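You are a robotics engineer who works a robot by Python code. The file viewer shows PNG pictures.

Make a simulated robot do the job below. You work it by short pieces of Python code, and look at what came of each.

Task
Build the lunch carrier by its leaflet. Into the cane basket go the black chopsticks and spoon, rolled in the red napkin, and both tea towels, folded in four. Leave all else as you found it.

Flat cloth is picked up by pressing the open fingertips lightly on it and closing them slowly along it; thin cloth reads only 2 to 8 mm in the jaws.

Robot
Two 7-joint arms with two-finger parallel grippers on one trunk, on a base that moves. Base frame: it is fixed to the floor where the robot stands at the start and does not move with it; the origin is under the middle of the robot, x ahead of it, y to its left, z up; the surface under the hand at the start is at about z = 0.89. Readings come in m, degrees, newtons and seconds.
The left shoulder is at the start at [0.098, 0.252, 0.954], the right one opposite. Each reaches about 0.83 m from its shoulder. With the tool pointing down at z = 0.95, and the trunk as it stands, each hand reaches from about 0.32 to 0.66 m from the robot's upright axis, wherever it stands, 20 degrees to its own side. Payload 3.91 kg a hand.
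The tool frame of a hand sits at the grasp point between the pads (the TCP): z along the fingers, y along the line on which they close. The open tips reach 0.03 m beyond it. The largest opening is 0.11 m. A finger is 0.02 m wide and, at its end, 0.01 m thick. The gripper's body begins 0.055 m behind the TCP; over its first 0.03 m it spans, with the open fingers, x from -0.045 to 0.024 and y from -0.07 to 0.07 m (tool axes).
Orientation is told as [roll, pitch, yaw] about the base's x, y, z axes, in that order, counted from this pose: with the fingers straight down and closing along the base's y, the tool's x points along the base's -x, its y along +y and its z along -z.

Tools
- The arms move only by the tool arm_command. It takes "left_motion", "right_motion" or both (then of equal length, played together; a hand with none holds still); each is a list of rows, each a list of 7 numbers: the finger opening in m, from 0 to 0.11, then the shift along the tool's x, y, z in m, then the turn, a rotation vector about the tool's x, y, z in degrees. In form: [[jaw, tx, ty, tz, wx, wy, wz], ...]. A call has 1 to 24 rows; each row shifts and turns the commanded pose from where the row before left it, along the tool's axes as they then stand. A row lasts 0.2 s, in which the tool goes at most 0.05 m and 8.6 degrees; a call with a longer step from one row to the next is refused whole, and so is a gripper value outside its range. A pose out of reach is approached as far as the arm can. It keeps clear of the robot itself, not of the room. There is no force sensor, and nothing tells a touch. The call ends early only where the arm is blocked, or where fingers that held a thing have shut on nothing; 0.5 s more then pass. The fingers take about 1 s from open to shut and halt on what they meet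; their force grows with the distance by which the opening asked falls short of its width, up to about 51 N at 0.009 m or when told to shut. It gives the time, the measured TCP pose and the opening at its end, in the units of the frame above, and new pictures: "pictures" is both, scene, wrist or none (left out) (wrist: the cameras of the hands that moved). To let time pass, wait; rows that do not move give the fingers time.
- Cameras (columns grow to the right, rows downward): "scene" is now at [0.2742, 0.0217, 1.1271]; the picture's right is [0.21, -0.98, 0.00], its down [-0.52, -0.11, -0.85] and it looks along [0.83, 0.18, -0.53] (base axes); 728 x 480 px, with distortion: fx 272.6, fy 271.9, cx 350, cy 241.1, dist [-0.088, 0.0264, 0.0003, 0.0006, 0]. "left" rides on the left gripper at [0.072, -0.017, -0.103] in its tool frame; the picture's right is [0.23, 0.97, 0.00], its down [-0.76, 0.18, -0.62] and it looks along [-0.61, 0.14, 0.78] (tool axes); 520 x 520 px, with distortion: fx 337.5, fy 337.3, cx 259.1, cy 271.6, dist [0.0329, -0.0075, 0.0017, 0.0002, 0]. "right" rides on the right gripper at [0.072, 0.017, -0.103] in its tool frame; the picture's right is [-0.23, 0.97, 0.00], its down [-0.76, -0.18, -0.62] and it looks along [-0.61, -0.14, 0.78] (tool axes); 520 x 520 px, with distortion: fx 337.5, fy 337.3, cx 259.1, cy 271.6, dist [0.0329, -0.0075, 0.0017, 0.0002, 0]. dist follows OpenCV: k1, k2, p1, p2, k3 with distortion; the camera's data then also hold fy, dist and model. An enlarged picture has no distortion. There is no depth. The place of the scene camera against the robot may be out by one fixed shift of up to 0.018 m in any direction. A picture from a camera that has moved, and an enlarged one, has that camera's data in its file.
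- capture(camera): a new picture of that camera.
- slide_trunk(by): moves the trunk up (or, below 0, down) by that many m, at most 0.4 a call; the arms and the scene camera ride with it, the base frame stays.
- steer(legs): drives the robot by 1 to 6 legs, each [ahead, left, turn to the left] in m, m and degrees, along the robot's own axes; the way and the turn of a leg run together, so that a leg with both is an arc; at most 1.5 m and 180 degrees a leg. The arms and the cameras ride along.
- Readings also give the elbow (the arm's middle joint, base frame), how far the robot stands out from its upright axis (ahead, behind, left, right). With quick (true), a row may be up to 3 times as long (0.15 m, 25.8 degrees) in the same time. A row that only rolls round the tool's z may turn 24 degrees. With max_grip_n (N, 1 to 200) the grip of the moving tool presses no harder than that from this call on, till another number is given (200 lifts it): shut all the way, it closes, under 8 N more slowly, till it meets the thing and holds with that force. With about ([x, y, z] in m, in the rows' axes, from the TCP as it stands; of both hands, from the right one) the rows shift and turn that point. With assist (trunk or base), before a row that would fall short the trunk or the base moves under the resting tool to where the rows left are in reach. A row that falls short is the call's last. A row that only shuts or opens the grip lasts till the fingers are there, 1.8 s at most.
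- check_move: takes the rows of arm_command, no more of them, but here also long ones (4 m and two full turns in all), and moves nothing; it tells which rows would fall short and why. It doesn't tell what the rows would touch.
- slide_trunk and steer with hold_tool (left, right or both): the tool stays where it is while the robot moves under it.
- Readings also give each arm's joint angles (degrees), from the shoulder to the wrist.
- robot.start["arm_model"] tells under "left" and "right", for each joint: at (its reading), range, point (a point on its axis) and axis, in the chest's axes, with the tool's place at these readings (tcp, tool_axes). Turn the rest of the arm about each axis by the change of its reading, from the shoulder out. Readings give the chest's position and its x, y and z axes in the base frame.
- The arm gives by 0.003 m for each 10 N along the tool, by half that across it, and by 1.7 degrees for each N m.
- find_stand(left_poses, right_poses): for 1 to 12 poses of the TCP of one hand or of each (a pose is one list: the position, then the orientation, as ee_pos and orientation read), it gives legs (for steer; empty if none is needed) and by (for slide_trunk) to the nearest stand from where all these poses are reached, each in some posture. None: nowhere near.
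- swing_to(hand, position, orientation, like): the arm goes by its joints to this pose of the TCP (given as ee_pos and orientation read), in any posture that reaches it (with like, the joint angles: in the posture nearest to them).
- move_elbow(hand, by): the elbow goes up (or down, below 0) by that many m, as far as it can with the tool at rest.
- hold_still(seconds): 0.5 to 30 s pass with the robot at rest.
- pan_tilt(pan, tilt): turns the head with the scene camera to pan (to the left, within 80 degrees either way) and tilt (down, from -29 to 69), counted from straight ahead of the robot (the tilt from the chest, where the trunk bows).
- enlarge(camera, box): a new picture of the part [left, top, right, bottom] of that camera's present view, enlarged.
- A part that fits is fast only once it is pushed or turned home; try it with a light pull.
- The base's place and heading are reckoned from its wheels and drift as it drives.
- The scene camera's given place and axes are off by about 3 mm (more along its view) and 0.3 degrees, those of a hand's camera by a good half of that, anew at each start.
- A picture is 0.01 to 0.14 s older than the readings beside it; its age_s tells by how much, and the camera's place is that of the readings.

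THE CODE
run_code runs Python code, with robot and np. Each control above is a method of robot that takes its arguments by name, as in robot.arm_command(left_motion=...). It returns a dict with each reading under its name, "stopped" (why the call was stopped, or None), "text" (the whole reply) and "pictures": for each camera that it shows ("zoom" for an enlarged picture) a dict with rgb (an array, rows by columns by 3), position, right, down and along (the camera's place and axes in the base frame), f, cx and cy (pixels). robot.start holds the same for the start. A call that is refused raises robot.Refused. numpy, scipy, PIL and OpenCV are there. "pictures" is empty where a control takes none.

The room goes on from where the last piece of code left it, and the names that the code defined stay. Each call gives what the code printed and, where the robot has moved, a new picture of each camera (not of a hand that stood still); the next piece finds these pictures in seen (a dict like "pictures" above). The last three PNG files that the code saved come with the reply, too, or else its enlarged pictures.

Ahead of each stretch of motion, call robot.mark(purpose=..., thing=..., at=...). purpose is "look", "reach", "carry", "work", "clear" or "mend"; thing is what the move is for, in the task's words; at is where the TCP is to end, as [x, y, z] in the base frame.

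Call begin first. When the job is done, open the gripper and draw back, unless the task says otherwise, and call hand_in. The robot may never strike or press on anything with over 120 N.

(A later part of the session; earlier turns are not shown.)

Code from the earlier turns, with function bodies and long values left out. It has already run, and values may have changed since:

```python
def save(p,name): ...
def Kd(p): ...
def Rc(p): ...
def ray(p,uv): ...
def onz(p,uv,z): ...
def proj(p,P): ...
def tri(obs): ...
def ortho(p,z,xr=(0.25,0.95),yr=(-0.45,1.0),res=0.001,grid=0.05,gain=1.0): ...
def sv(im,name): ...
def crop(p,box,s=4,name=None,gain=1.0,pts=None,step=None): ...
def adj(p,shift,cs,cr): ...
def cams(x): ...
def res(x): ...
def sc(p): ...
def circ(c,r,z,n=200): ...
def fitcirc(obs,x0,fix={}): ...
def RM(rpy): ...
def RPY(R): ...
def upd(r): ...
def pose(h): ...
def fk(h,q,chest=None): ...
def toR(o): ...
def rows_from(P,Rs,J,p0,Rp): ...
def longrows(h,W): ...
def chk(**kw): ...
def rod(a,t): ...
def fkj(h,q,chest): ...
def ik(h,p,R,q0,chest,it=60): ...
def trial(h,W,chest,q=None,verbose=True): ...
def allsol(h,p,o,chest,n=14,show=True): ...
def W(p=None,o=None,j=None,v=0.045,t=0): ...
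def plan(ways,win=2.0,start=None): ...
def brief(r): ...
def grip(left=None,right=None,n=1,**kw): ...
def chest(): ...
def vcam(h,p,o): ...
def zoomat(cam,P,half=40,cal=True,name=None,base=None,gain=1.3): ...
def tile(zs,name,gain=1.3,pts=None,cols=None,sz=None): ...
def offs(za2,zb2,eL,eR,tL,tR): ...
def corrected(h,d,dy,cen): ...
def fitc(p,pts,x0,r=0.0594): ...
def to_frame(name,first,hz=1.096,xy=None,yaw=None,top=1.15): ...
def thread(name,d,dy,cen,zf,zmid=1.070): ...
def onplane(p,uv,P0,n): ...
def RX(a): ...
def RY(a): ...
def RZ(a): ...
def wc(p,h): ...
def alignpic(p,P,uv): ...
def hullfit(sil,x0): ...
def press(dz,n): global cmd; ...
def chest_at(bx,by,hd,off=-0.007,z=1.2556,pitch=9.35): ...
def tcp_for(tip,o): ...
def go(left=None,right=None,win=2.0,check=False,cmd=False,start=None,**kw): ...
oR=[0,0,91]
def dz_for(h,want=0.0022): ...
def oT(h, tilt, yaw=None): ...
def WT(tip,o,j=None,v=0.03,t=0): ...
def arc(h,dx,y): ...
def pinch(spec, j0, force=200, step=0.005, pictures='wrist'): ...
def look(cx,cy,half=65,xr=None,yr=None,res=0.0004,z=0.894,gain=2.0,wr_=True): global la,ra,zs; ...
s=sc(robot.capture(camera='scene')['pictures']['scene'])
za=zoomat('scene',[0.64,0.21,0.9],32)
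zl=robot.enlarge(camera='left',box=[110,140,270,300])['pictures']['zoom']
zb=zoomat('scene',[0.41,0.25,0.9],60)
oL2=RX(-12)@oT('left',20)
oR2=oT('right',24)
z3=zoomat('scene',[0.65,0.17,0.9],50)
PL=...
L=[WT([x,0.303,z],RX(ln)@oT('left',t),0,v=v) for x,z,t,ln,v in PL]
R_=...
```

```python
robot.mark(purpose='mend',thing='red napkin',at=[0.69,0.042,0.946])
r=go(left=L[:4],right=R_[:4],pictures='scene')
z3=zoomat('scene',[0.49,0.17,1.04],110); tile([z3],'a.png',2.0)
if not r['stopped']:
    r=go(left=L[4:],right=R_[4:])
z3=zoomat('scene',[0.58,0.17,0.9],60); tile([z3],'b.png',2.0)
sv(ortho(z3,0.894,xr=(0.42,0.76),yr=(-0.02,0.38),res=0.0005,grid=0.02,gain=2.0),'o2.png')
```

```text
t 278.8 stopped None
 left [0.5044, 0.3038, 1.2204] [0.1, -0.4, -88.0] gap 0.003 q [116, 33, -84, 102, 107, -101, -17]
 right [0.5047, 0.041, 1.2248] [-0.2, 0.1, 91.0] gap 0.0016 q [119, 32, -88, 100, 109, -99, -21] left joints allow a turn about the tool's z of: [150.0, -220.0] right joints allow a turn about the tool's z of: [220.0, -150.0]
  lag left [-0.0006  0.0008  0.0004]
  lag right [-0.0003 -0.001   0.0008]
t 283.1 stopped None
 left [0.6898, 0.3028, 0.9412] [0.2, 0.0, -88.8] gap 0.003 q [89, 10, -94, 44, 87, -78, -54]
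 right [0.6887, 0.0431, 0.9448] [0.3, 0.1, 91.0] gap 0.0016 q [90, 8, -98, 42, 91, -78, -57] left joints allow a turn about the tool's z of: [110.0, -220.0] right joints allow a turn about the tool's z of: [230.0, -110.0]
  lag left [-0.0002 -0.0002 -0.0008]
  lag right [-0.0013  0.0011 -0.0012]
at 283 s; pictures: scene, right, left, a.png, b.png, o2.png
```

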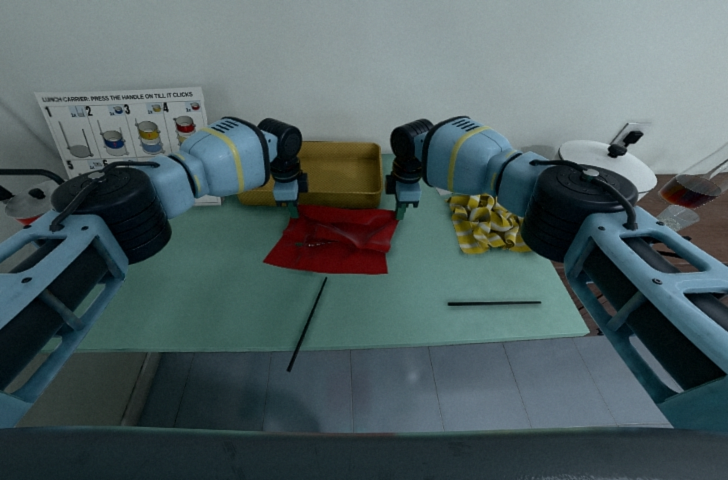

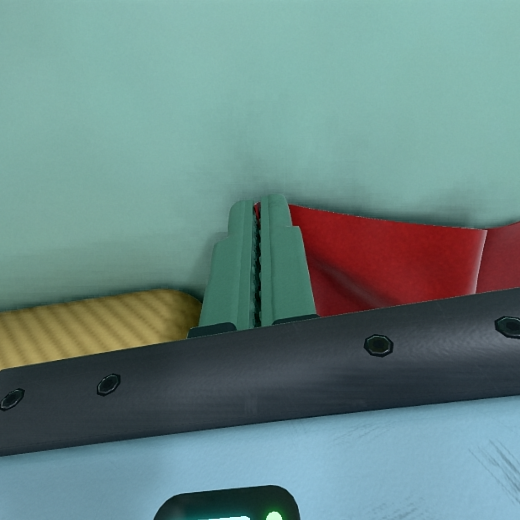

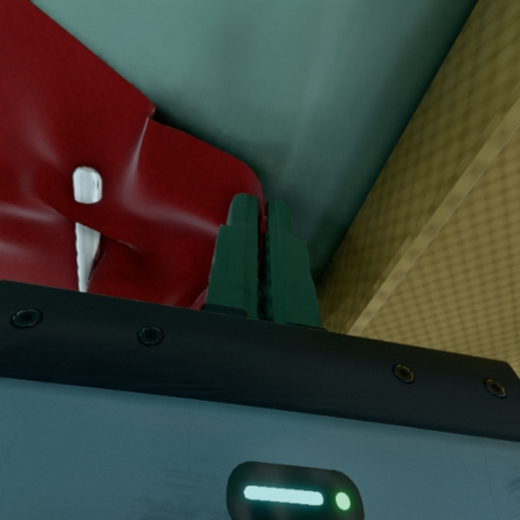

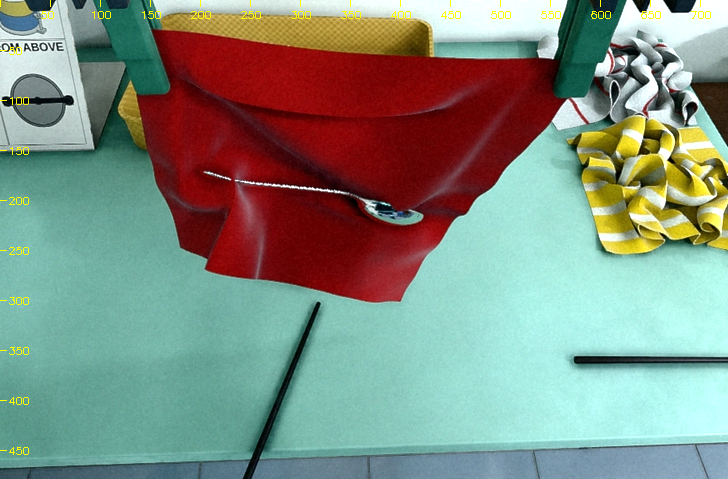

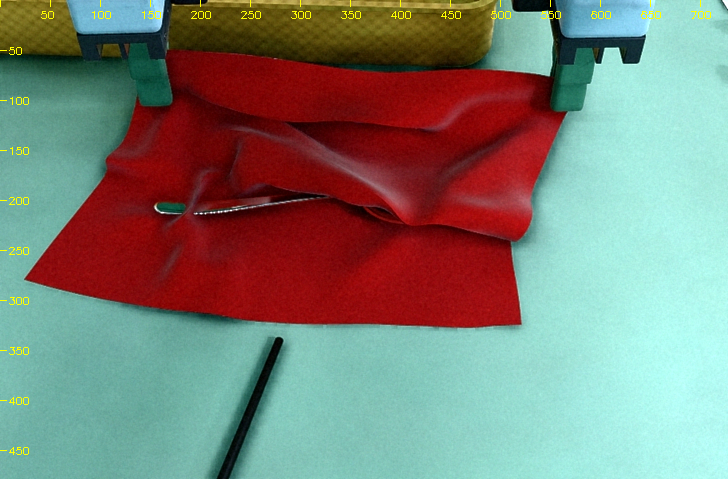

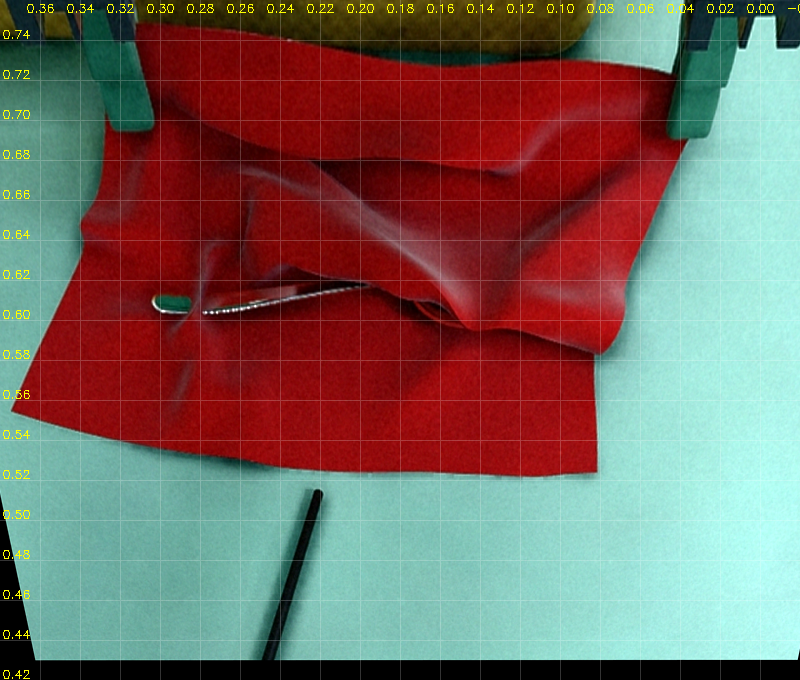

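```python
za=zoomat('scene',[0.61,0.24,0.9],20)
zl=robot.enlarge(camera='left',box=[30,140,200,310])['pictures']['zoom']
tile([za,zl],'a.png',2.0)
zb=zoomat('scene',[0.61,0.15,0.9],20); tile([zb],'b.png',2.0)
```

```text
at 283 s; pictures: a.png, b.png
```

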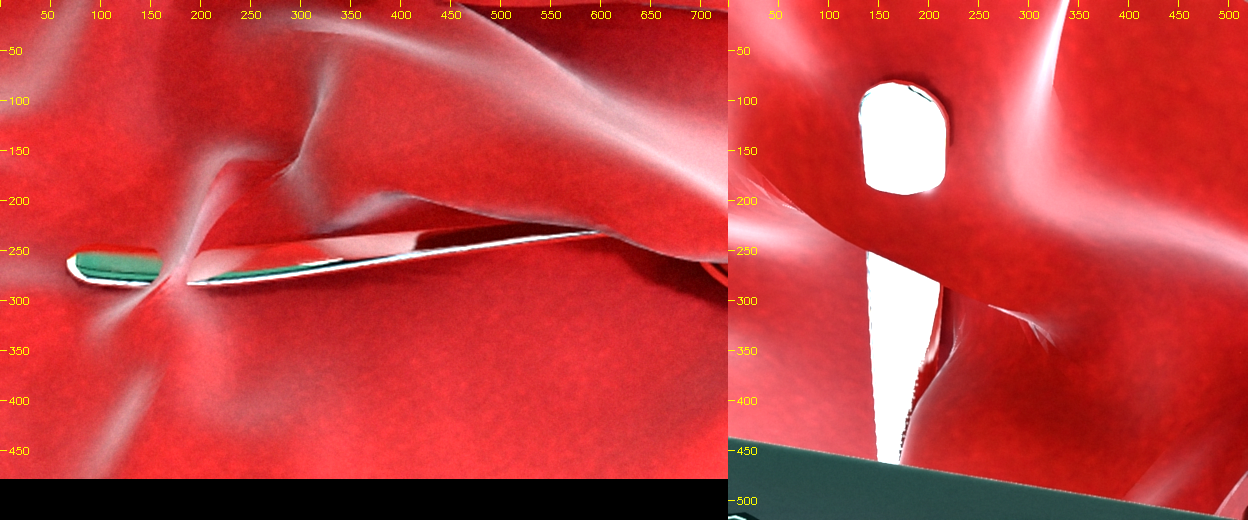

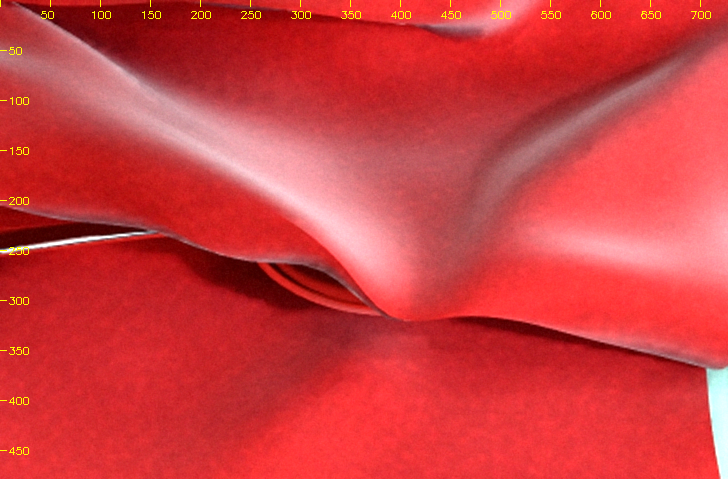

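```python
zlw=wc(zl,'left')
print('tip',tri([(za,(68,262)),(zlw,(168,81))]))
print('near@loop',tri([(za,(188,283)),(zlw,(140,252))]))
print('far@loop',tri([(za,(198,250)),(zlw,(212,283))]))
for u,v in ((250,278),(300,271),(350,264),(400,257),(450,250),(500,244)):
    print(u,tri([(za,(u,v)),(zlw,(150,462))]))
print('fold apex',tri([(za,(290,172)),(zlw,(325,345))]))
print('fold front',tri([(za,(325,235)),(zlw,(190,405))]))
print(onz(za,(600,232),0.912),onz(zb,(400,320),0.91))
```

```text
tip (array([0.6096, 0.3018, 0.8952]), [0.0021, 0.0021])
near@loop (array([0.6038, 0.2746, 0.8983]), [0.0042, 0.0042])
far@loop (array([0.6139, 0.2726, 0.8981]), [0.0057, 0.0057])
250 (array([0.604 , 0.2539, 0.9134]), [0.0144, 0.0144])
300 (array([0.6045, 0.2468, 0.9103]), [0.0106, 0.0106])
350 (array([0.605 , 0.2396, 0.9072]), [0.0068, 0.0068])
400 (array([0.6054, 0.2323, 0.9042]), [0.0029, 0.0029])
450 (array([0.6058, 0.225 , 0.9013]), [0.0011, 0.0011])
500 (array([0.606 , 0.2176, 0.8983]), [0.005, 0.005])
fold apex (array([0.6336, 0.2585, 0.8955]), [0.0018, 0.0018])
fold front (array([0.6123, 0.2477, 0.9033]), [0.0035, 0.0035])
[0.6032 0.1933 0.912 ] [0.5829 0.145  0.91  ]
at 283 s; pictures: none, as the robot has not moved
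```

```python
oL3=RX(-42)@oT('left',0)
oS=RX(10)@oT('right',0,90)
print(toR(oS)[:,2],toR(oL3)[:,2])
trial('left',[(tcp_for([0.688,0.303,0.925],RX(-20)@oT('left',0)),RX(-20)@oT('left',0)),(tcp_for([0.685,0.303,0.935],oL3),oL3)],chest())
trial('right',[([0.68,0.05,1.02],oR),(tcp_for([0.615,0.265,0.95],oS),oS),(tcp_for([0.615,0.265,0.898],oS),oS),(tcp_for([0.53,0.17,0.94],oS),oS)],chest())
p=tcp_for([0.685,0.303,0.935],oL3); print('cam',p+toR(oL3)@np.array([0.072,-0.017,-0.103]))
for y in (0.07,-0.07):
  for x in (0.024,-0.045): print((p+toR(oL3)@np.array([x,y,-0.055])).round(3))
```

```text
[ 0.      0.1736 -0.9848] [ 0.     -0.6691 -0.7431]
   [0.688  0.3133 0.9532]  err 0.000 marg 42 j6 [ 85.  20. -84.  50.  97. -73. -62.] elbow [0.41 0.51 1.18]
   [0.685  0.3231 0.9573]  err 0.000 marg 44 j6 [ 77.  25. -71.  48. 110. -71. -76.] elbow [0.39 0.54 1.14]
   [0.68, 0.05, 1.02] [0, 0, 91] err 0.000 marg 32 j6 [ 98.  12. -97.  52.  94. -83. -51.] elbow [ 0.43 -0.12  1.24]
   [0.615  0.2598 0.9795]  err 0.000 marg 15 j2 [ 90.  -8. -92.  47.  91. -75. -36.] elbow [ 0.42 -0.01  1.2 ]
   [0.615  0.2598 0.9275]  err 0.000 marg 13 j2 [ 84. -10. -91.  42.  86. -72. -39.] elbow [0.41 0.01 1.17]
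   [0.53   0.1648 0.9695]  err 0.000 marg 40 j2 [ 90.  17. -94.  90.  84. -73. -17.] elbow [ 0.42 -0.15  1.2 ]
cam [0.6661 0.4452 0.986 ]
[0.754 0.379 0.981]
[0.756 0.328 1.027]
[0.614 0.376 0.983]
[0.616 0.325 1.029]
at 283 s; pictures: none, as the robot has not moved
```

```python
oS=RX(6)@oT('right',0,88)
robot.mark(purpose='mend',thing='spoon',at=list(map(float,tcp_for([0.615,0.266,0.935],oS))))
L=[W(j=0,t=0.6),WT([0.688,0.303,0.922],RX(-18)@oT('left',0),0),WT([0.685,0.303,0.935],oL3,0),W(j=0),W(j=0)]
R_=[W(j=0.02,t=0.6),W([0.685,0.045,1.0],oR,0.026,v=0.03),W([0.64,0.14,1.0],oS,0.026,v=0.04),WT([0.617,0.25,0.955],oS,0.026,v=0.04),WT([0.615,0.266,0.935],oS,0.026,v=0.02)]
r=go(left=L,right=R_)
ra=robot.capture(camera='right')['pictures']['right']
zr=robot.enlarge(camera='right',box=[150,60,370,280])['pictures']['zoom']
za=zoomat('scene',[0.61,0.24,0.92],30)
tile([za,zr],'a.png',1.7)
```

```text
t 286.2 stopped None
 left [0.6855, 0.3237, 0.9577] [-1.3, -41.8, -88.1] gap 0.003 q [78, 25, -74, 49, 112, -70, -77]
 right [0.6154, 0.2625, 0.9655] [0.2, -5.9, 88.0] gap 0.0238 q [92, -12, -98, 41, 94, -76, -35] left joints allow a turn about the tool's z of: [90.0, -260.0] right joints allow a turn about the tool's z of: [210.0, -130.0]
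  lag left [0.0005 0.0006 0.0004]
  lag right [ 0.0004 -0.0004  0.0007]
at 286 s; pictures: scene, right, left, a.png
```

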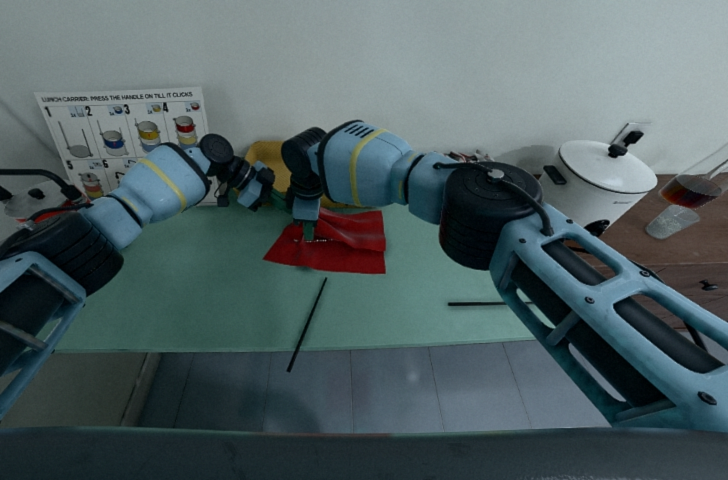

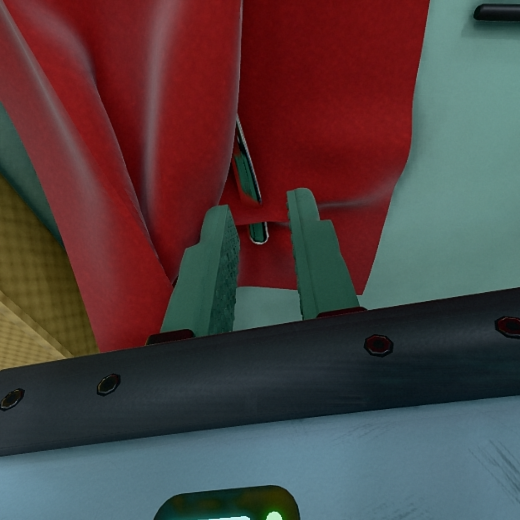

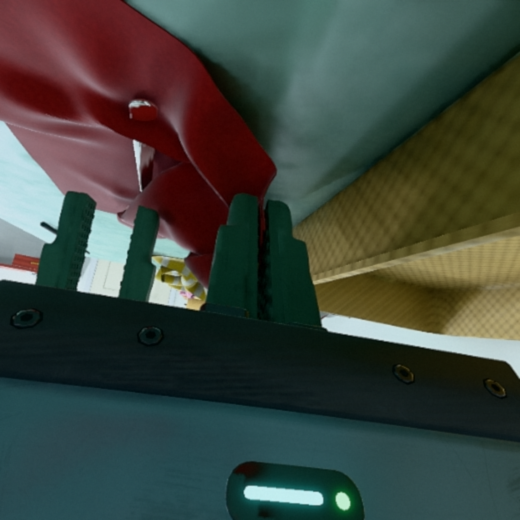

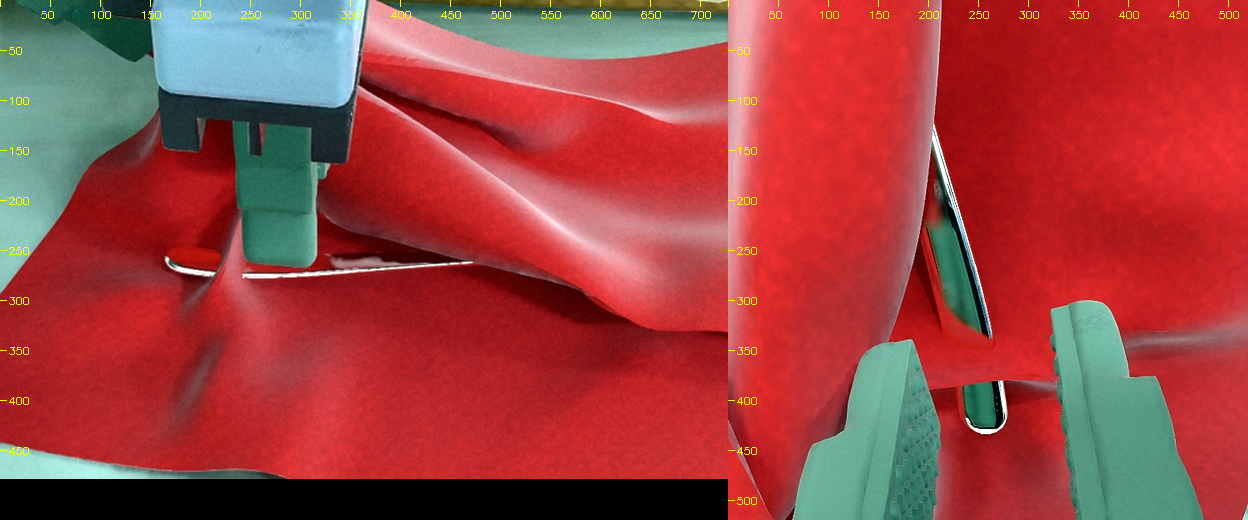

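```python
zrw=wc(zr,'right')
for n,uv,z in (('tip',(258,433),0.8995),('near loop',(263,338),0.902),('far loop',(214,315),0.902),('near2',(240,240),0.904),('far2',(192,235),0.904),('near3',(205,125),0.909)):
    print(n,onz(zrw,uv,z).round(4))
print(tri([(zrw,(258,433)),(za,(166,262))]),tri([(zrw,(263,338)),(za,(243,277))]),tri([(zrw,(205,125)),(za,(472,263))]))
p,R=pose('right'); print(p+R@[0,0,0.03])
print('finger in scene',proj(za,[p+R@[0.01,-0.022,0.03],p+R@[-0.01,-0.022,0.03],p+R@[0.01,0.022,0.03],p+R@[-0.01,0.022,0.03]]))
```

```text
tip [0.6288 0.3088 0.8995]
near loop [0.6199 0.2797 0.902 ]
far loop [0.6289 0.2708 0.902 ]
near2 [0.6181 0.2542 0.904 ]
far2 [0.6274 0.2504 0.904 ]
near3 [0.6175 0.2288 0.909 ]
(array([0.6273, 0.3095, 0.8931]), [0.0042, 0.0042]) (array([0.62  , 0.2837, 0.892 ]), [0.0023, 0.0023]) (array([0.6133, 0.2177, 0.9127]), [0.01, 0.01])
[0.6154 0.2656 0.9357]
finger in scene [[320.1955 141.6324]
 [254.0541 135.2642]
 [302.7835 254.7528]
 [233.7311 248.3434]]
at 286 s; pictures: none, as the robot has not moved
```

```python
robot.mark(purpose='mend',thing='spoon',at=list(map(float,tcp_for([0.6235,0.262,0.898],oS))))
r=go(right=[WT([0.612,0.262,0.913],oS,0.021,v=0.015),WT([0.6235,0.262,0.908],oS,0.021,v=0.008),WT([0.6235,0.262,0.898],oS,0.021,v=0.008)])
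zr=robot.enlarge(camera='right',box=[170,90,350,270])['pictures']['zoom']
zl=zoomat('left',[0.612,0.26,0.90],70)
tile([zl,zr],'a.png',1.7)
```

```text
t 288.2 stopped None
 left [0.6851, 0.3236, 0.9572] [-1.4, -41.8, -88.0] gap 0.003 q [78, 25, -74, 49, 112, -70, -77]
 right [0.6235, 0.2587, 0.9276] [0.3, -6.3, 88.0] gap 0.0208 q [87, -15, -98, 32, 92, -73, -41] right joints allow a turn about the tool's z of: [210.0, -130.0]
  lag right [ 0.     -0.0002 -0.0002]
at 288 s; pictures: scene, right, a.png
```

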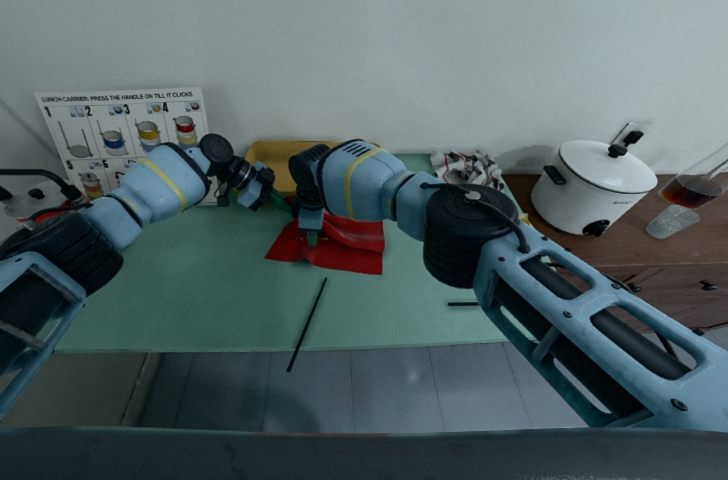

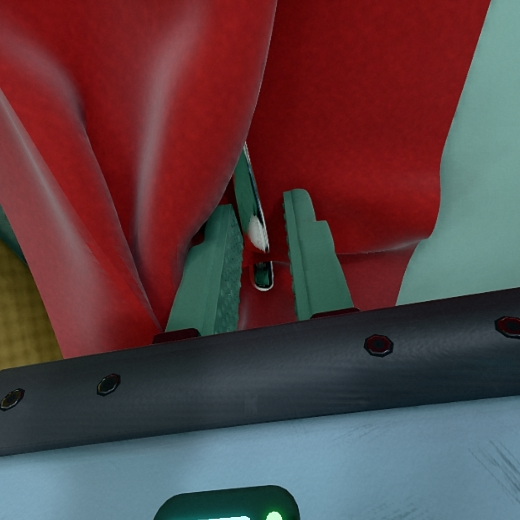

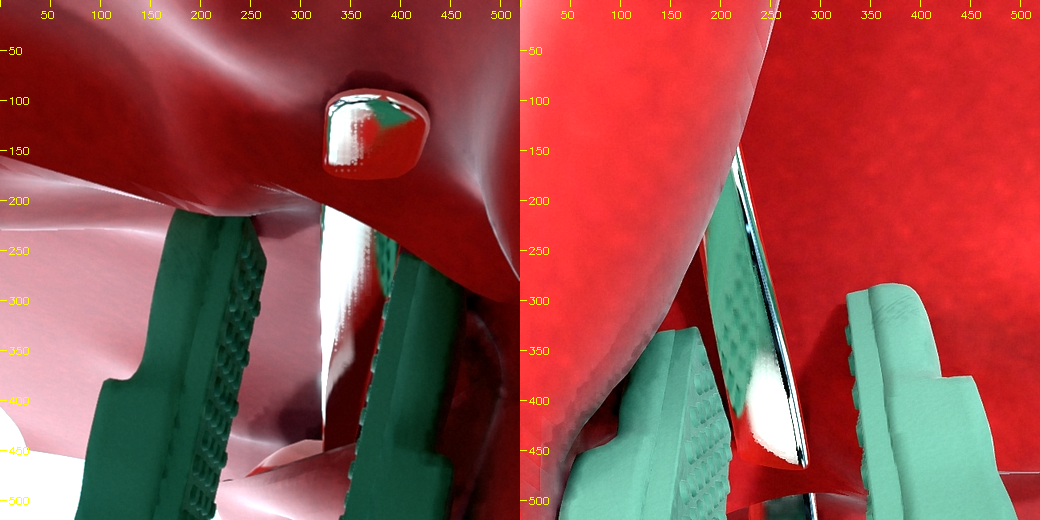

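```python
r=go(right=[WT([0.6255,0.262,0.8968],oS,0.019,v=0.008)])
r=grip(right=0.0)
r=go(right=[WT([0.622,0.262,0.912],oS,0.0,v=0.008)])
zr=robot.enlarge(camera='right',box=[170,90,350,270])['pictures']['zoom']
zl=zoomat('left',[0.612,0.26,0.91],70)
tile([zl,zr],'a.png',1.7)
za=zoomat('scene',[0.61,0.21,0.91],35); tile([za],'b.png',2.0)
```

```text
t 289.0 stopped None
 left [0.6851, 0.3235, 0.9572] [-1.4, -41.8, -88.0] gap 0.003 q [78, 25, -74, 49, 112, -70, -77]
 right [0.6252, 0.259, 0.9268] [0.3, -5.8, 88.1] gap 0.0178 q [87, -16, -98, 30, 92, -74, -42] right joints allow a turn about the tool's z of: [210.0, -130.0]
  lag right [-0.0003  0.0001  0.0002]
t 294.4 stopped None
 left [0.6853, 0.3233, 0.9569] [-1.4, -41.8, -88.0] gap 0.003 q [78, 25, -74, 49, 112, -70, -77]
 right [0.6257, 0.2588, 0.9267] [0.2, -5.8, 88.0] gap 0.0022 q [87, -16, -98, 30, 92, -73, -42] right joints allow a turn about the tool's z of: [210.0, -130.0]
t 295.7 stopped None
 left [0.6853, 0.3234, 0.9569] [-1.4, -41.8, -88.0] gap 0.003 q [78, 25, -74, 49, 112, -70, -77]
 right [0.6221, 0.2585, 0.942] [0.1, -5.9, 88.0] gap 0.0022 q [88, -14, -97, 36, 92, -74, -39] right joints allow a turn about the tool's z of: [210.0, -130.0]
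  lag right [ 0.0001 -0.0004  0.0002]
at 296 s; pictures: scene, right, a.png, b.png
```

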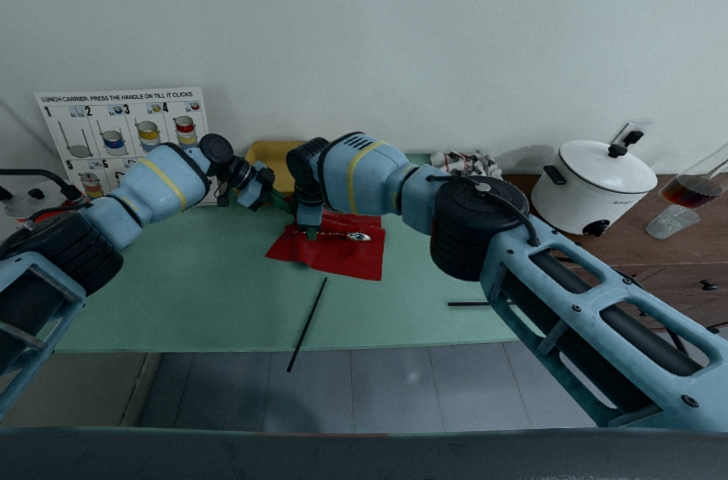

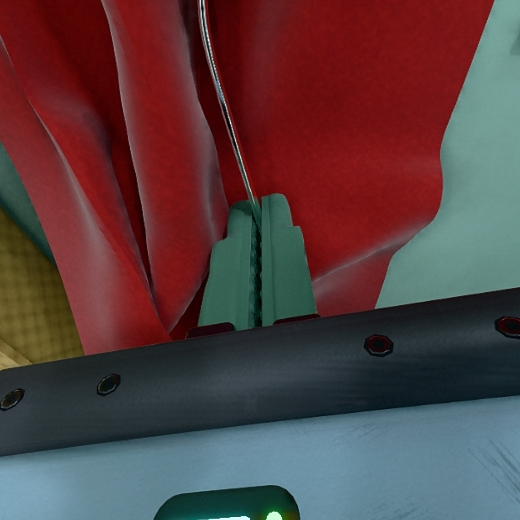

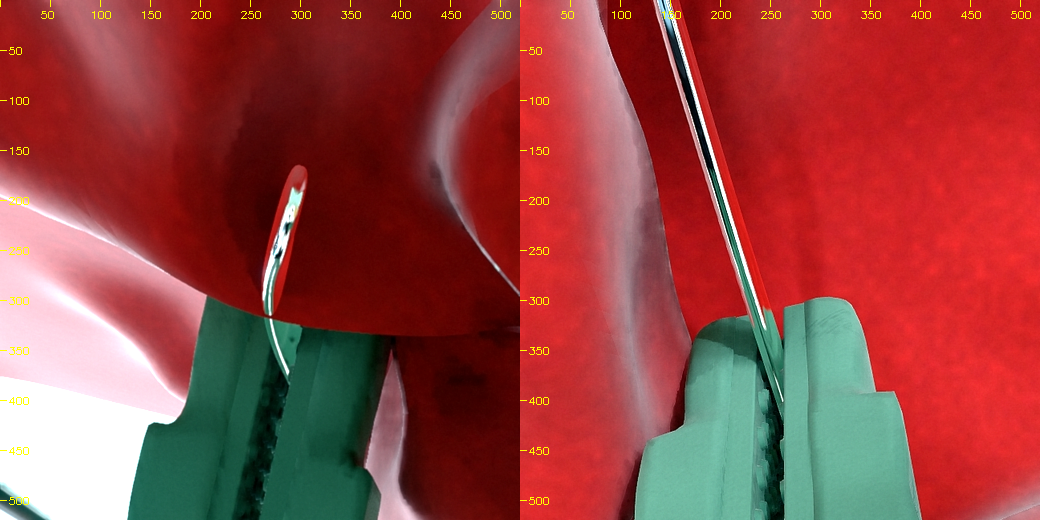

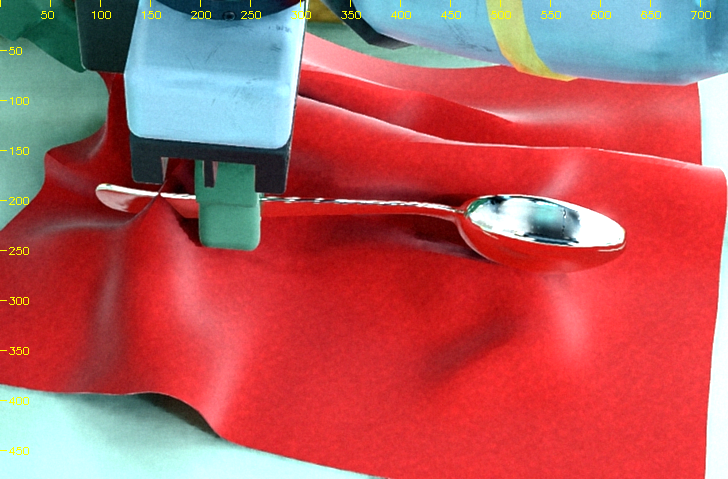

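```python
oS2=RX(6)@oT('right',0,80)
robot.mark(purpose='mend',thing='spoon',at=list(map(float,tcp_for([0.59,0.22,0.945],oS2))))
r=go(right=[WT([0.61,0.245,0.93],oS,0.0,v=0.012),WT([0.595,0.22,0.945],oS2,0.0,v=0.012)])
zl=zoomat('left',[0.60,0.24,0.93],90)
za=zoomat('scene',[0.60,0.19,0.92],45); tile([za,zl],'b.png',2.0)
```

```text
t 297.5 stopped None
 left [0.6845, 0.3223, 0.957] [-1.6, -41.8, -88.1] gap 0.003 q [78, 25, -74, 48, 112, -70, -77]
 right [0.5949, 0.2181, 0.9752] [1.2, -6.1, 79.8] gap 0.0022 q [94, 1, -98, 62, 92, -74, -18] right joints allow a turn about the tool's z of: [190.0, -150.0]
  lag right [-0.0001  0.0012  0.0004]
at 298 s; pictures: scene, right, b.png
```

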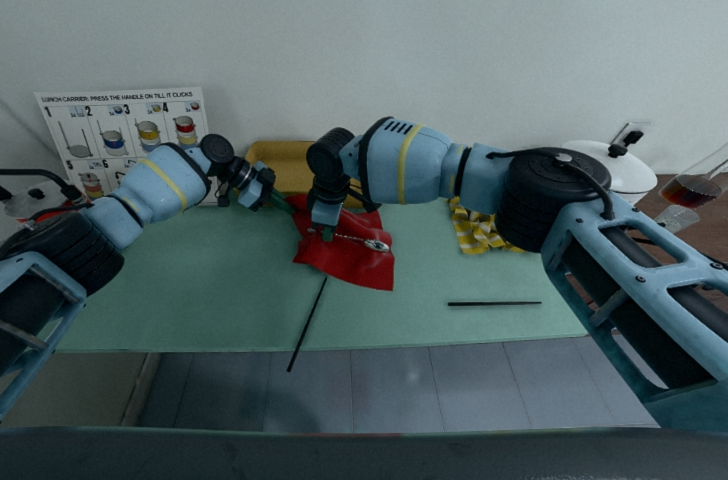

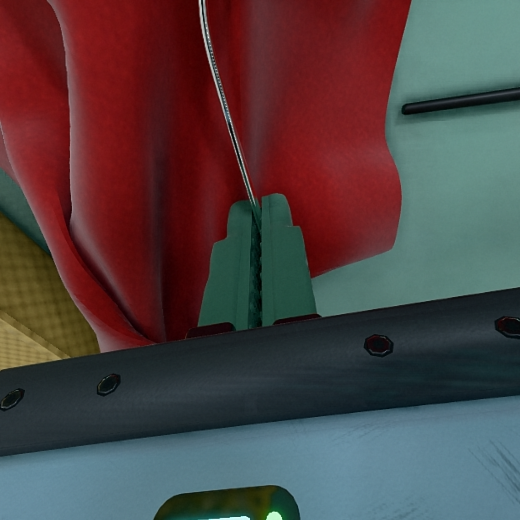

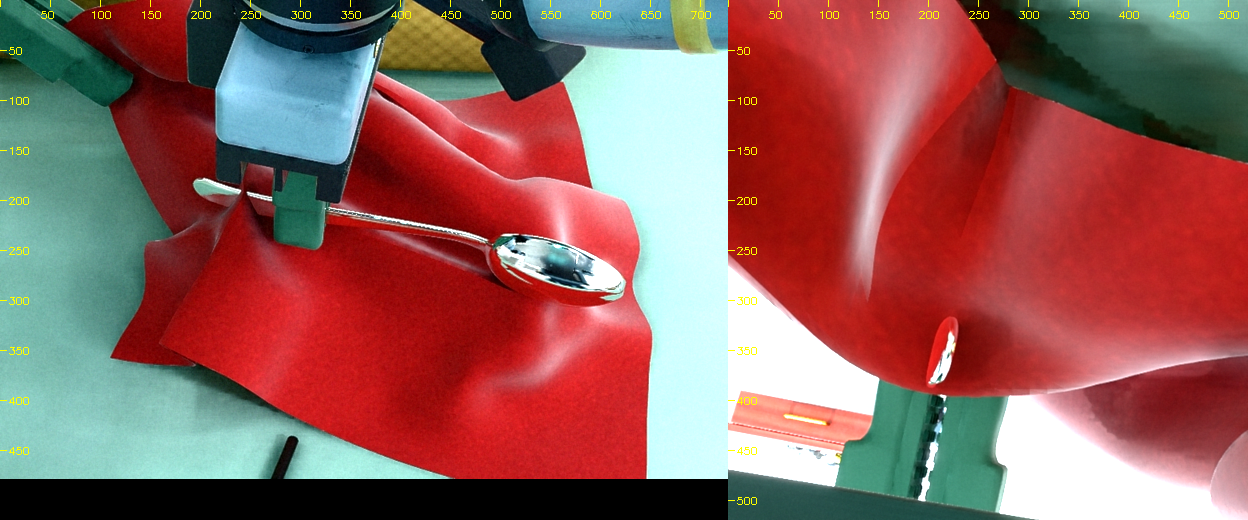

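```python
s=robot.capture(camera='scene')['pictures']['scene']
za=sc(robot.enlarge(camera='scene',box=[345,225,405,265])['pictures']['zoom'])
zb=sc(robot.enlarge(camera='scene',box=[290,210,350,250])['pictures']['zoom'])
tile([za],'a.png',1.6); tile([zb],'b.png',1.8)
la=robot.capture(camera='left')['pictures']['left']; ra=robot.capture(camera='right')['pictures']['right']
tile([la,ra],'c.png',1.5)
```

```text
at 298 s; pictures: a.png, b.png, c.png
```

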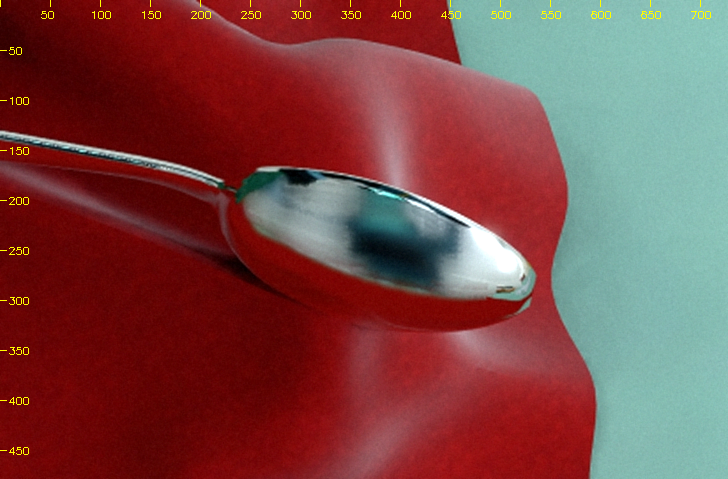

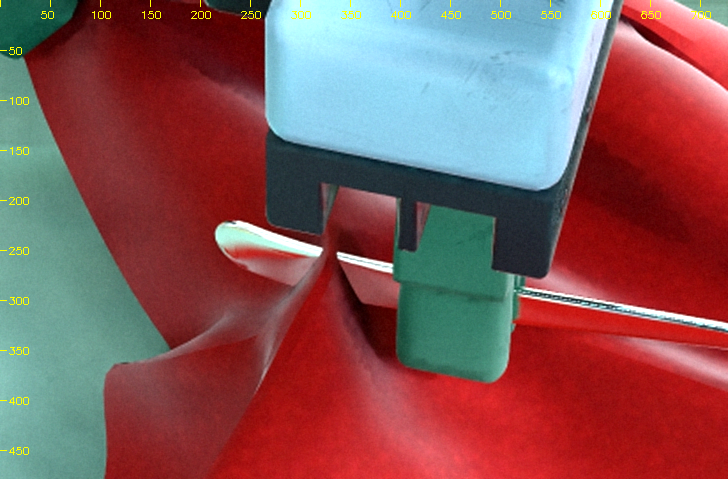

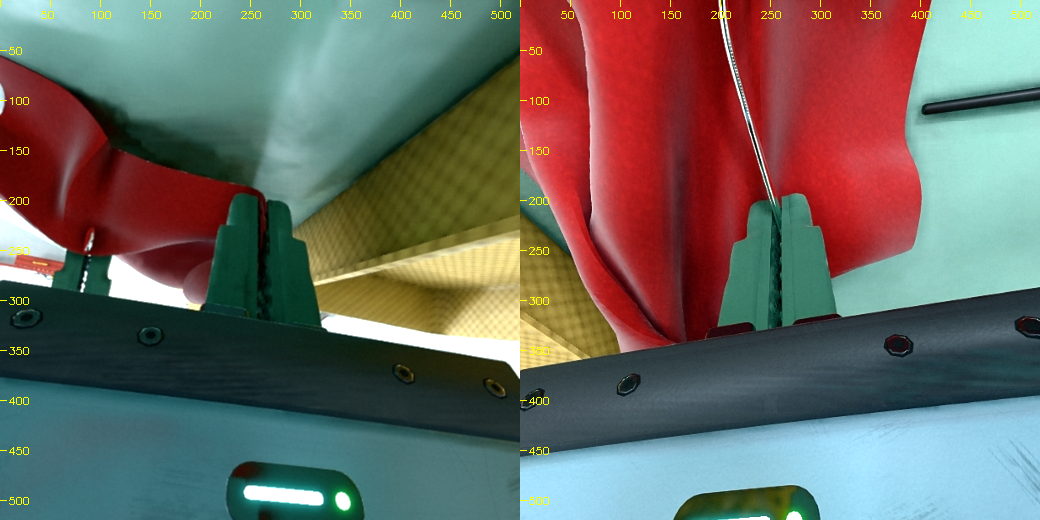

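```python
oL4=RX(-35)@oT('left',18); oS3=RX(6)@oT('right',0,95)
L=[WT([0.71,0.275,0.98],RX(-40)@oT('left',8),0,v=0.015),WT([0.755,0.24,0.99],oL4,0,v=0.012)]
R_=[WT([0.595,0.215,0.955],RX(6)@oT('right',0,88),0,v=0.015),WT([0.59,0.205,0.96],oS3,0,v=0.012)]
trial('left',[(w['p'],w['o']) for w in L],chest())
robot.mark(purpose='mend',thing='red napkin',at=list(map(float,L[-1]['p'])))
r=go(left=L,right=R_,cmd=True)
za=zoomat('scene',[0.60,0.17,0.94],45); tile([za],'b.png',1.8)
```

```text
[0.7058 0.2941 1.0028]  err 0.000 marg 49 j2 [ 81.  26. -73.  57. 105. -63. -65.] elbow [0.4  0.54 1.17]
   [0.7457 0.2564 1.0134]  err 0.000 marg 42 j2 [ 84.  19. -76.  53.  94. -55. -57.] elbow [0.41 0.5  1.18]
t 300.6 stopped None
 left [0.7405, 0.2537, 1.0094] [15.7, -34.7, -88.7] gap 0.003 q [86, 19, -80, 53, 98, -55, -58]
 right [0.5948, 0.2006, 0.9926] [-1.4, -6.4, 94.6] gap 0.0025 q [95, 4, -97, 68, 91, -75, -32] left joints allow a turn about the tool's z of: [110.0, -230.0] right joints allow a turn about the tool's z of: [200.0, -140.0]
  lag left [-0.0052 -0.0027 -0.004 ]
  lag right [ 0.0048 -0.0013  0.0028]
at 301 s; pictures: scene, right, left, b.png
```

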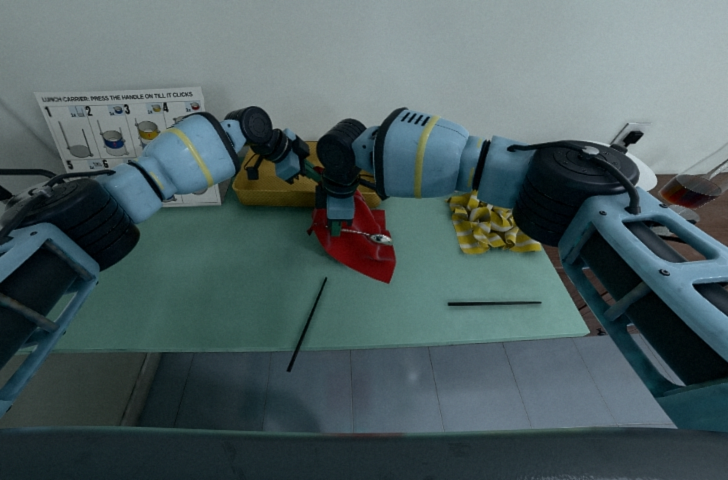

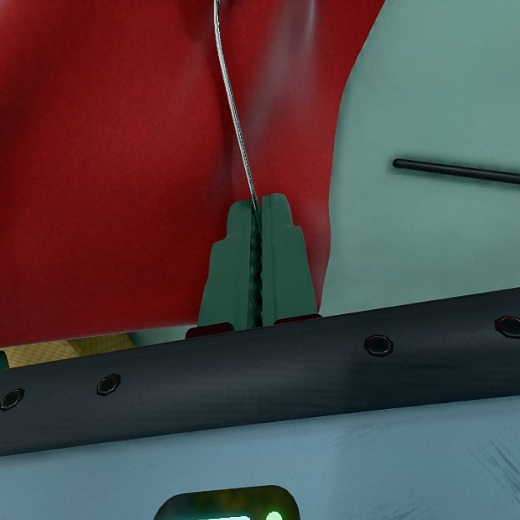

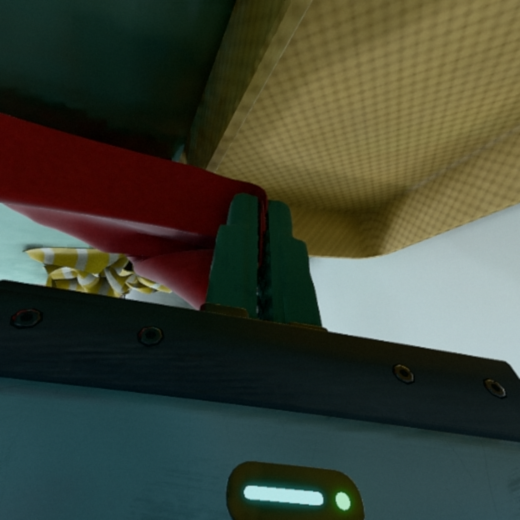

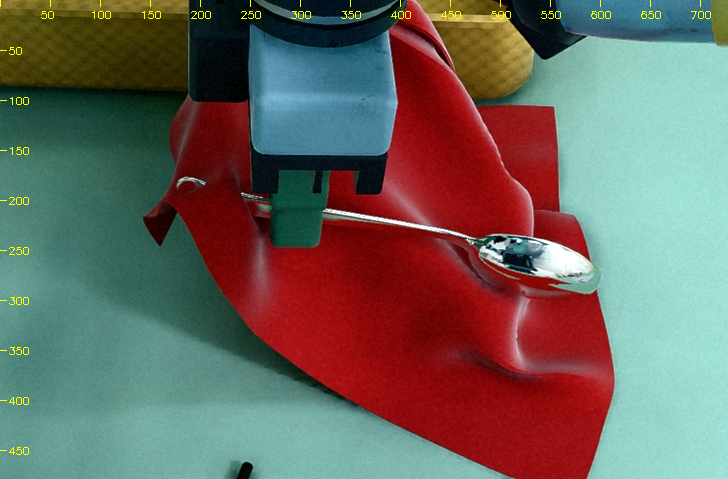

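```python
zl=robot.enlarge(camera='left',box=[80,215,190,325])['pictures']['zoom']
za=sc(robot.enlarge(camera='scene',box=[350,225,410,265])['pictures']['zoom'])
zb=sc(robot.enlarge(camera='scene',box=[300,210,360,250])['pictures']['zoom'])
tile([zl,za],'a.png',2.0); tile([zb],'b.png',1.8)
print(onz(za,(350,200),0.965),onz(zb,(200,200),0.965))
```

```text
[0.5614 0.1058 0.965 ] [0.6038 0.2437 0.965 ]
at 301 s; pictures: a.png, b.png
```

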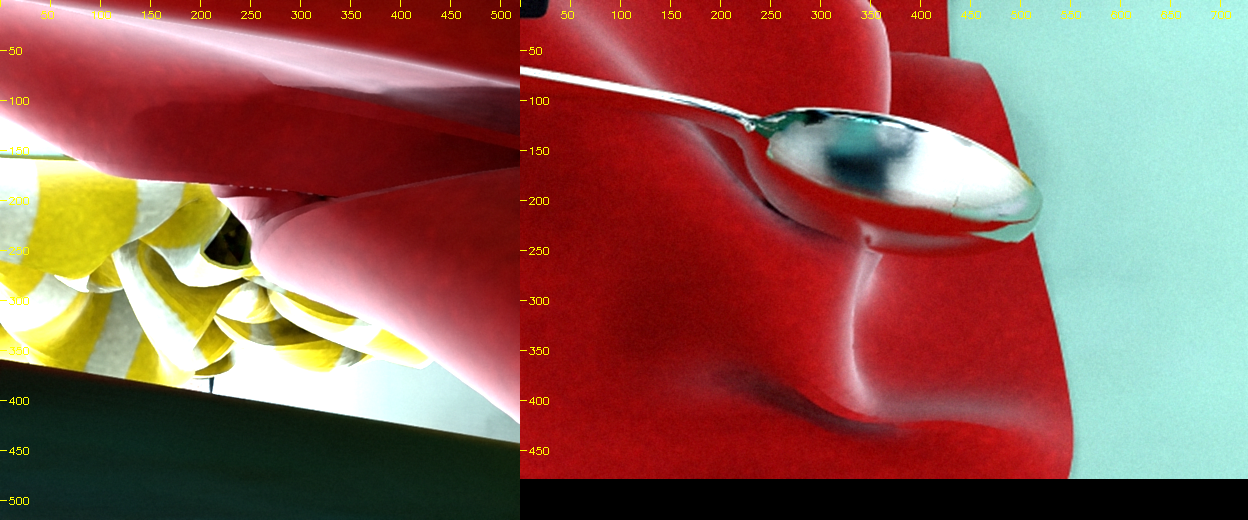

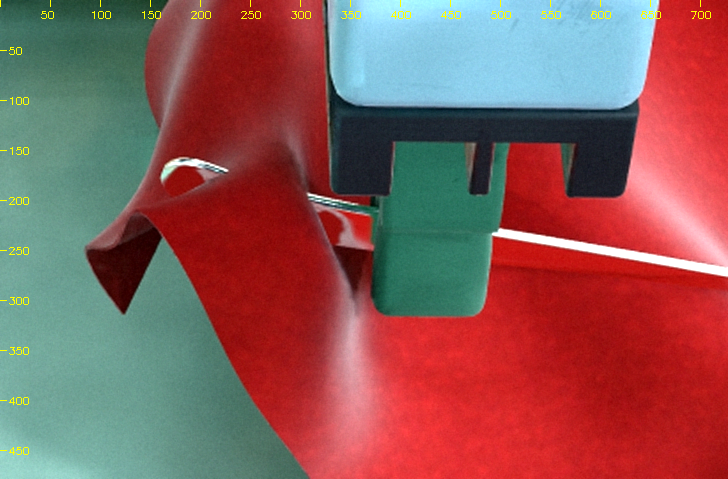

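```python
oL5=RX(-42)@oT('left',0); oS4=RX(0)@oT('right',0,90)
L=[WT([0.715,0.245,0.985],RX(-40)@oT('left',8),0,v=0.02),WT([0.69,0.26,0.955],oL5,0,v=0.02),W(j=0.03,t=0.6),WT([0.67,0.31,0.975],oL5,0.04,v=0.03),WT([0.62,0.33,0.975],oL5,0.05,v=0.03)]
R_=[WT([0.595,0.20,0.96],oS3,0,v=0.02),WT([0.60,0.185,0.965],oS4,0,v=0.02),W(j=0),W(j=0),W(j=0)]
robot.mark(purpose='mend',thing='red napkin',at=list(map(float,L[-1]['p'])))
r=go(left=L,right=R_,cmd=True)
za=zoomat('scene',[0.60,0.17,0.93],48); tile([za],'b.png',1.8)
```

```text
t 303.4 stopped None
 left [0.6207, 0.3503, 0.9979] [-1.9, -41.6, -87.4] gap 0.0484 q [77, 42, -73, 77, 111, -67, -63]
 right [0.599, 0.185, 0.9945] [0.0, -0.5, 90.2] gap 0.0022 q [97, 3, -100, 65, 93, -79, -29] left joints allow a turn about the tool's z of: [110.0, -260.0] right joints allow a turn about the tool's z of: [200.0, -140.0]
  lag left [0.0007 0.0002 0.0006]
  lag right [-0.001   0.     -0.0005]
at 303 s; pictures: scene, right, left, b.png
```

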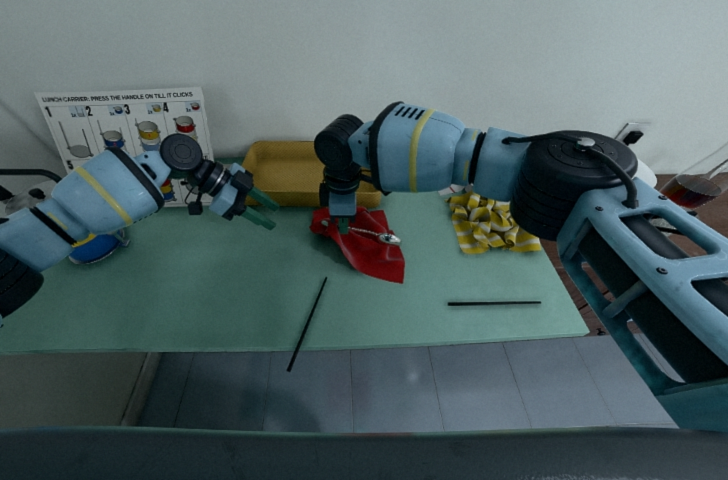

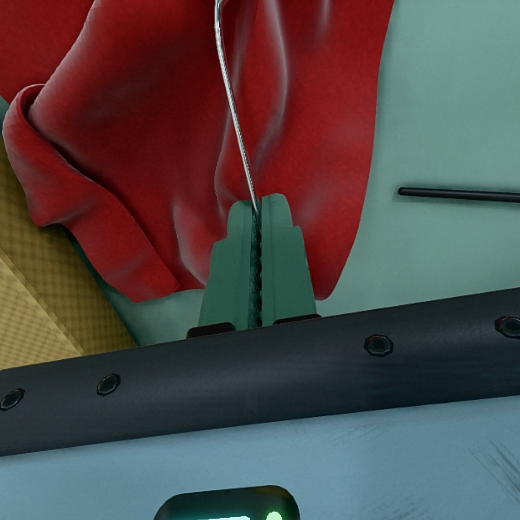

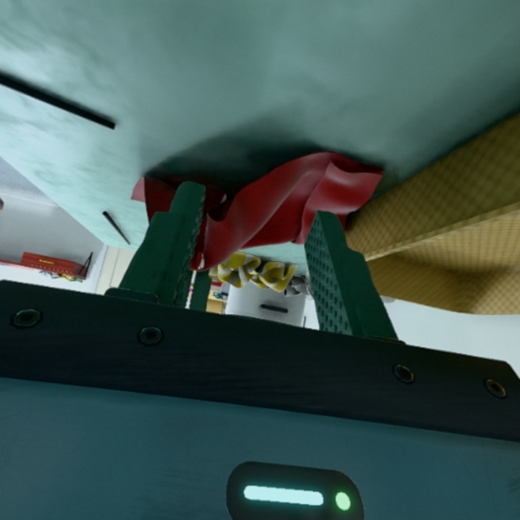

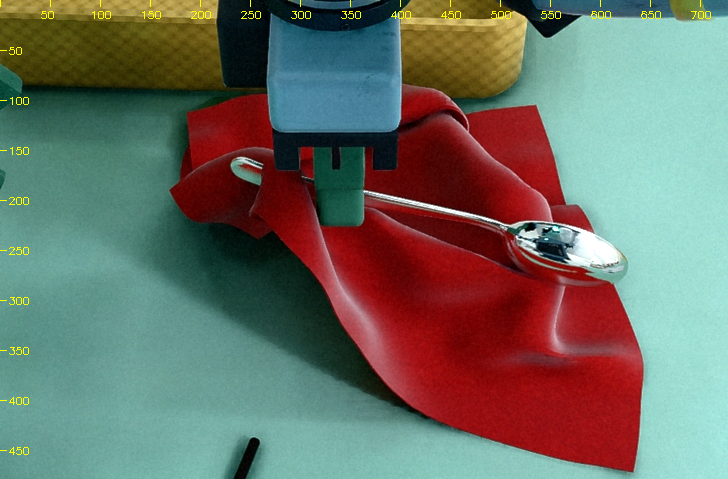

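```python
zl=robot.enlarge(camera='left',box=[160,150,320,310])['pictures']['zoom']
zb=zoomat('scene',[0.61,0.235,0.95],20)
tile([zl,zb],'a.png',2.0)
```

```text
at 303 s; pictures: a.png
```

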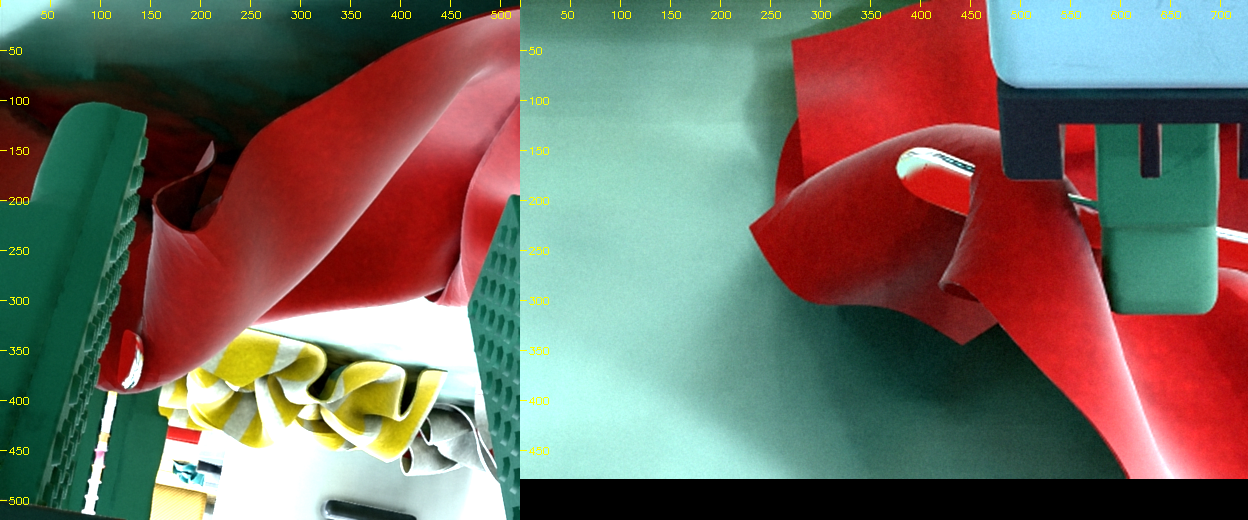

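```python
zlw=wc(zl,'left')
print('corner',tri([(zb,(442,344)),(zlw,(212,141))]))
for a in ((230,227),(295,303),(422,288)):
  for b in ((190,232),(152,205),(265,125),(225,195)):
    print(a,b,tri([(zb,a),(zlw,b)]))
print('handle end',tri([(zb,(378,168)),(zlw,(133,362))]))
```

```text
corner (array([0.6062, 0.2221, 0.9251]), [0.0005, 0.0005])
(230, 227) (190, 232) (array([0.6054, 0.2602, 0.9608]), [0.0009, 0.0009])
(230, 227) (152, 205) (array([0.6003, 0.2608, 0.9603]), [0.0052, 0.0052])
(230, 227) (265, 125) (array([0.6185, 0.2647, 0.9397]), [0.0049, 0.0049])
(230, 227) (225, 195) (array([0.6113, 0.2618, 0.9527]), [0.0017, 0.0017])
(295, 303) (190, 232) (array([0.601 , 0.2472, 0.9527]), [0.0051, 0.0051])
(295, 303) (152, 205) (array([0.5956, 0.2477, 0.952 ]), [0.0004, 0.0004])
(295, 303) (265, 125) (array([0.6149, 0.2513, 0.9296]), [0.001, 0.001])
(295, 303) (225, 195) (array([0.6072, 0.2487, 0.9439]), [0.0043, 0.0043])
(422, 288) (190, 232) (array([0.6041, 0.2241, 0.9478]), [0.0014, 0.0014])
(422, 288) (152, 205) (array([0.5982, 0.2249, 0.9472]), [0.0037, 0.0037])
(422, 288) (265, 125) (array([0.6196, 0.2276, 0.9222]), [0.0032, 0.0032])
(422, 288) (225, 195) (array([0.611 , 0.2253, 0.9381]), [0.0004, 0.0004])
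handle end (array([0.5996, 0.23  , 0.9836]), [0.0012, 0.0012])
at 303 s; pictures: none, as the robot has not moved
```

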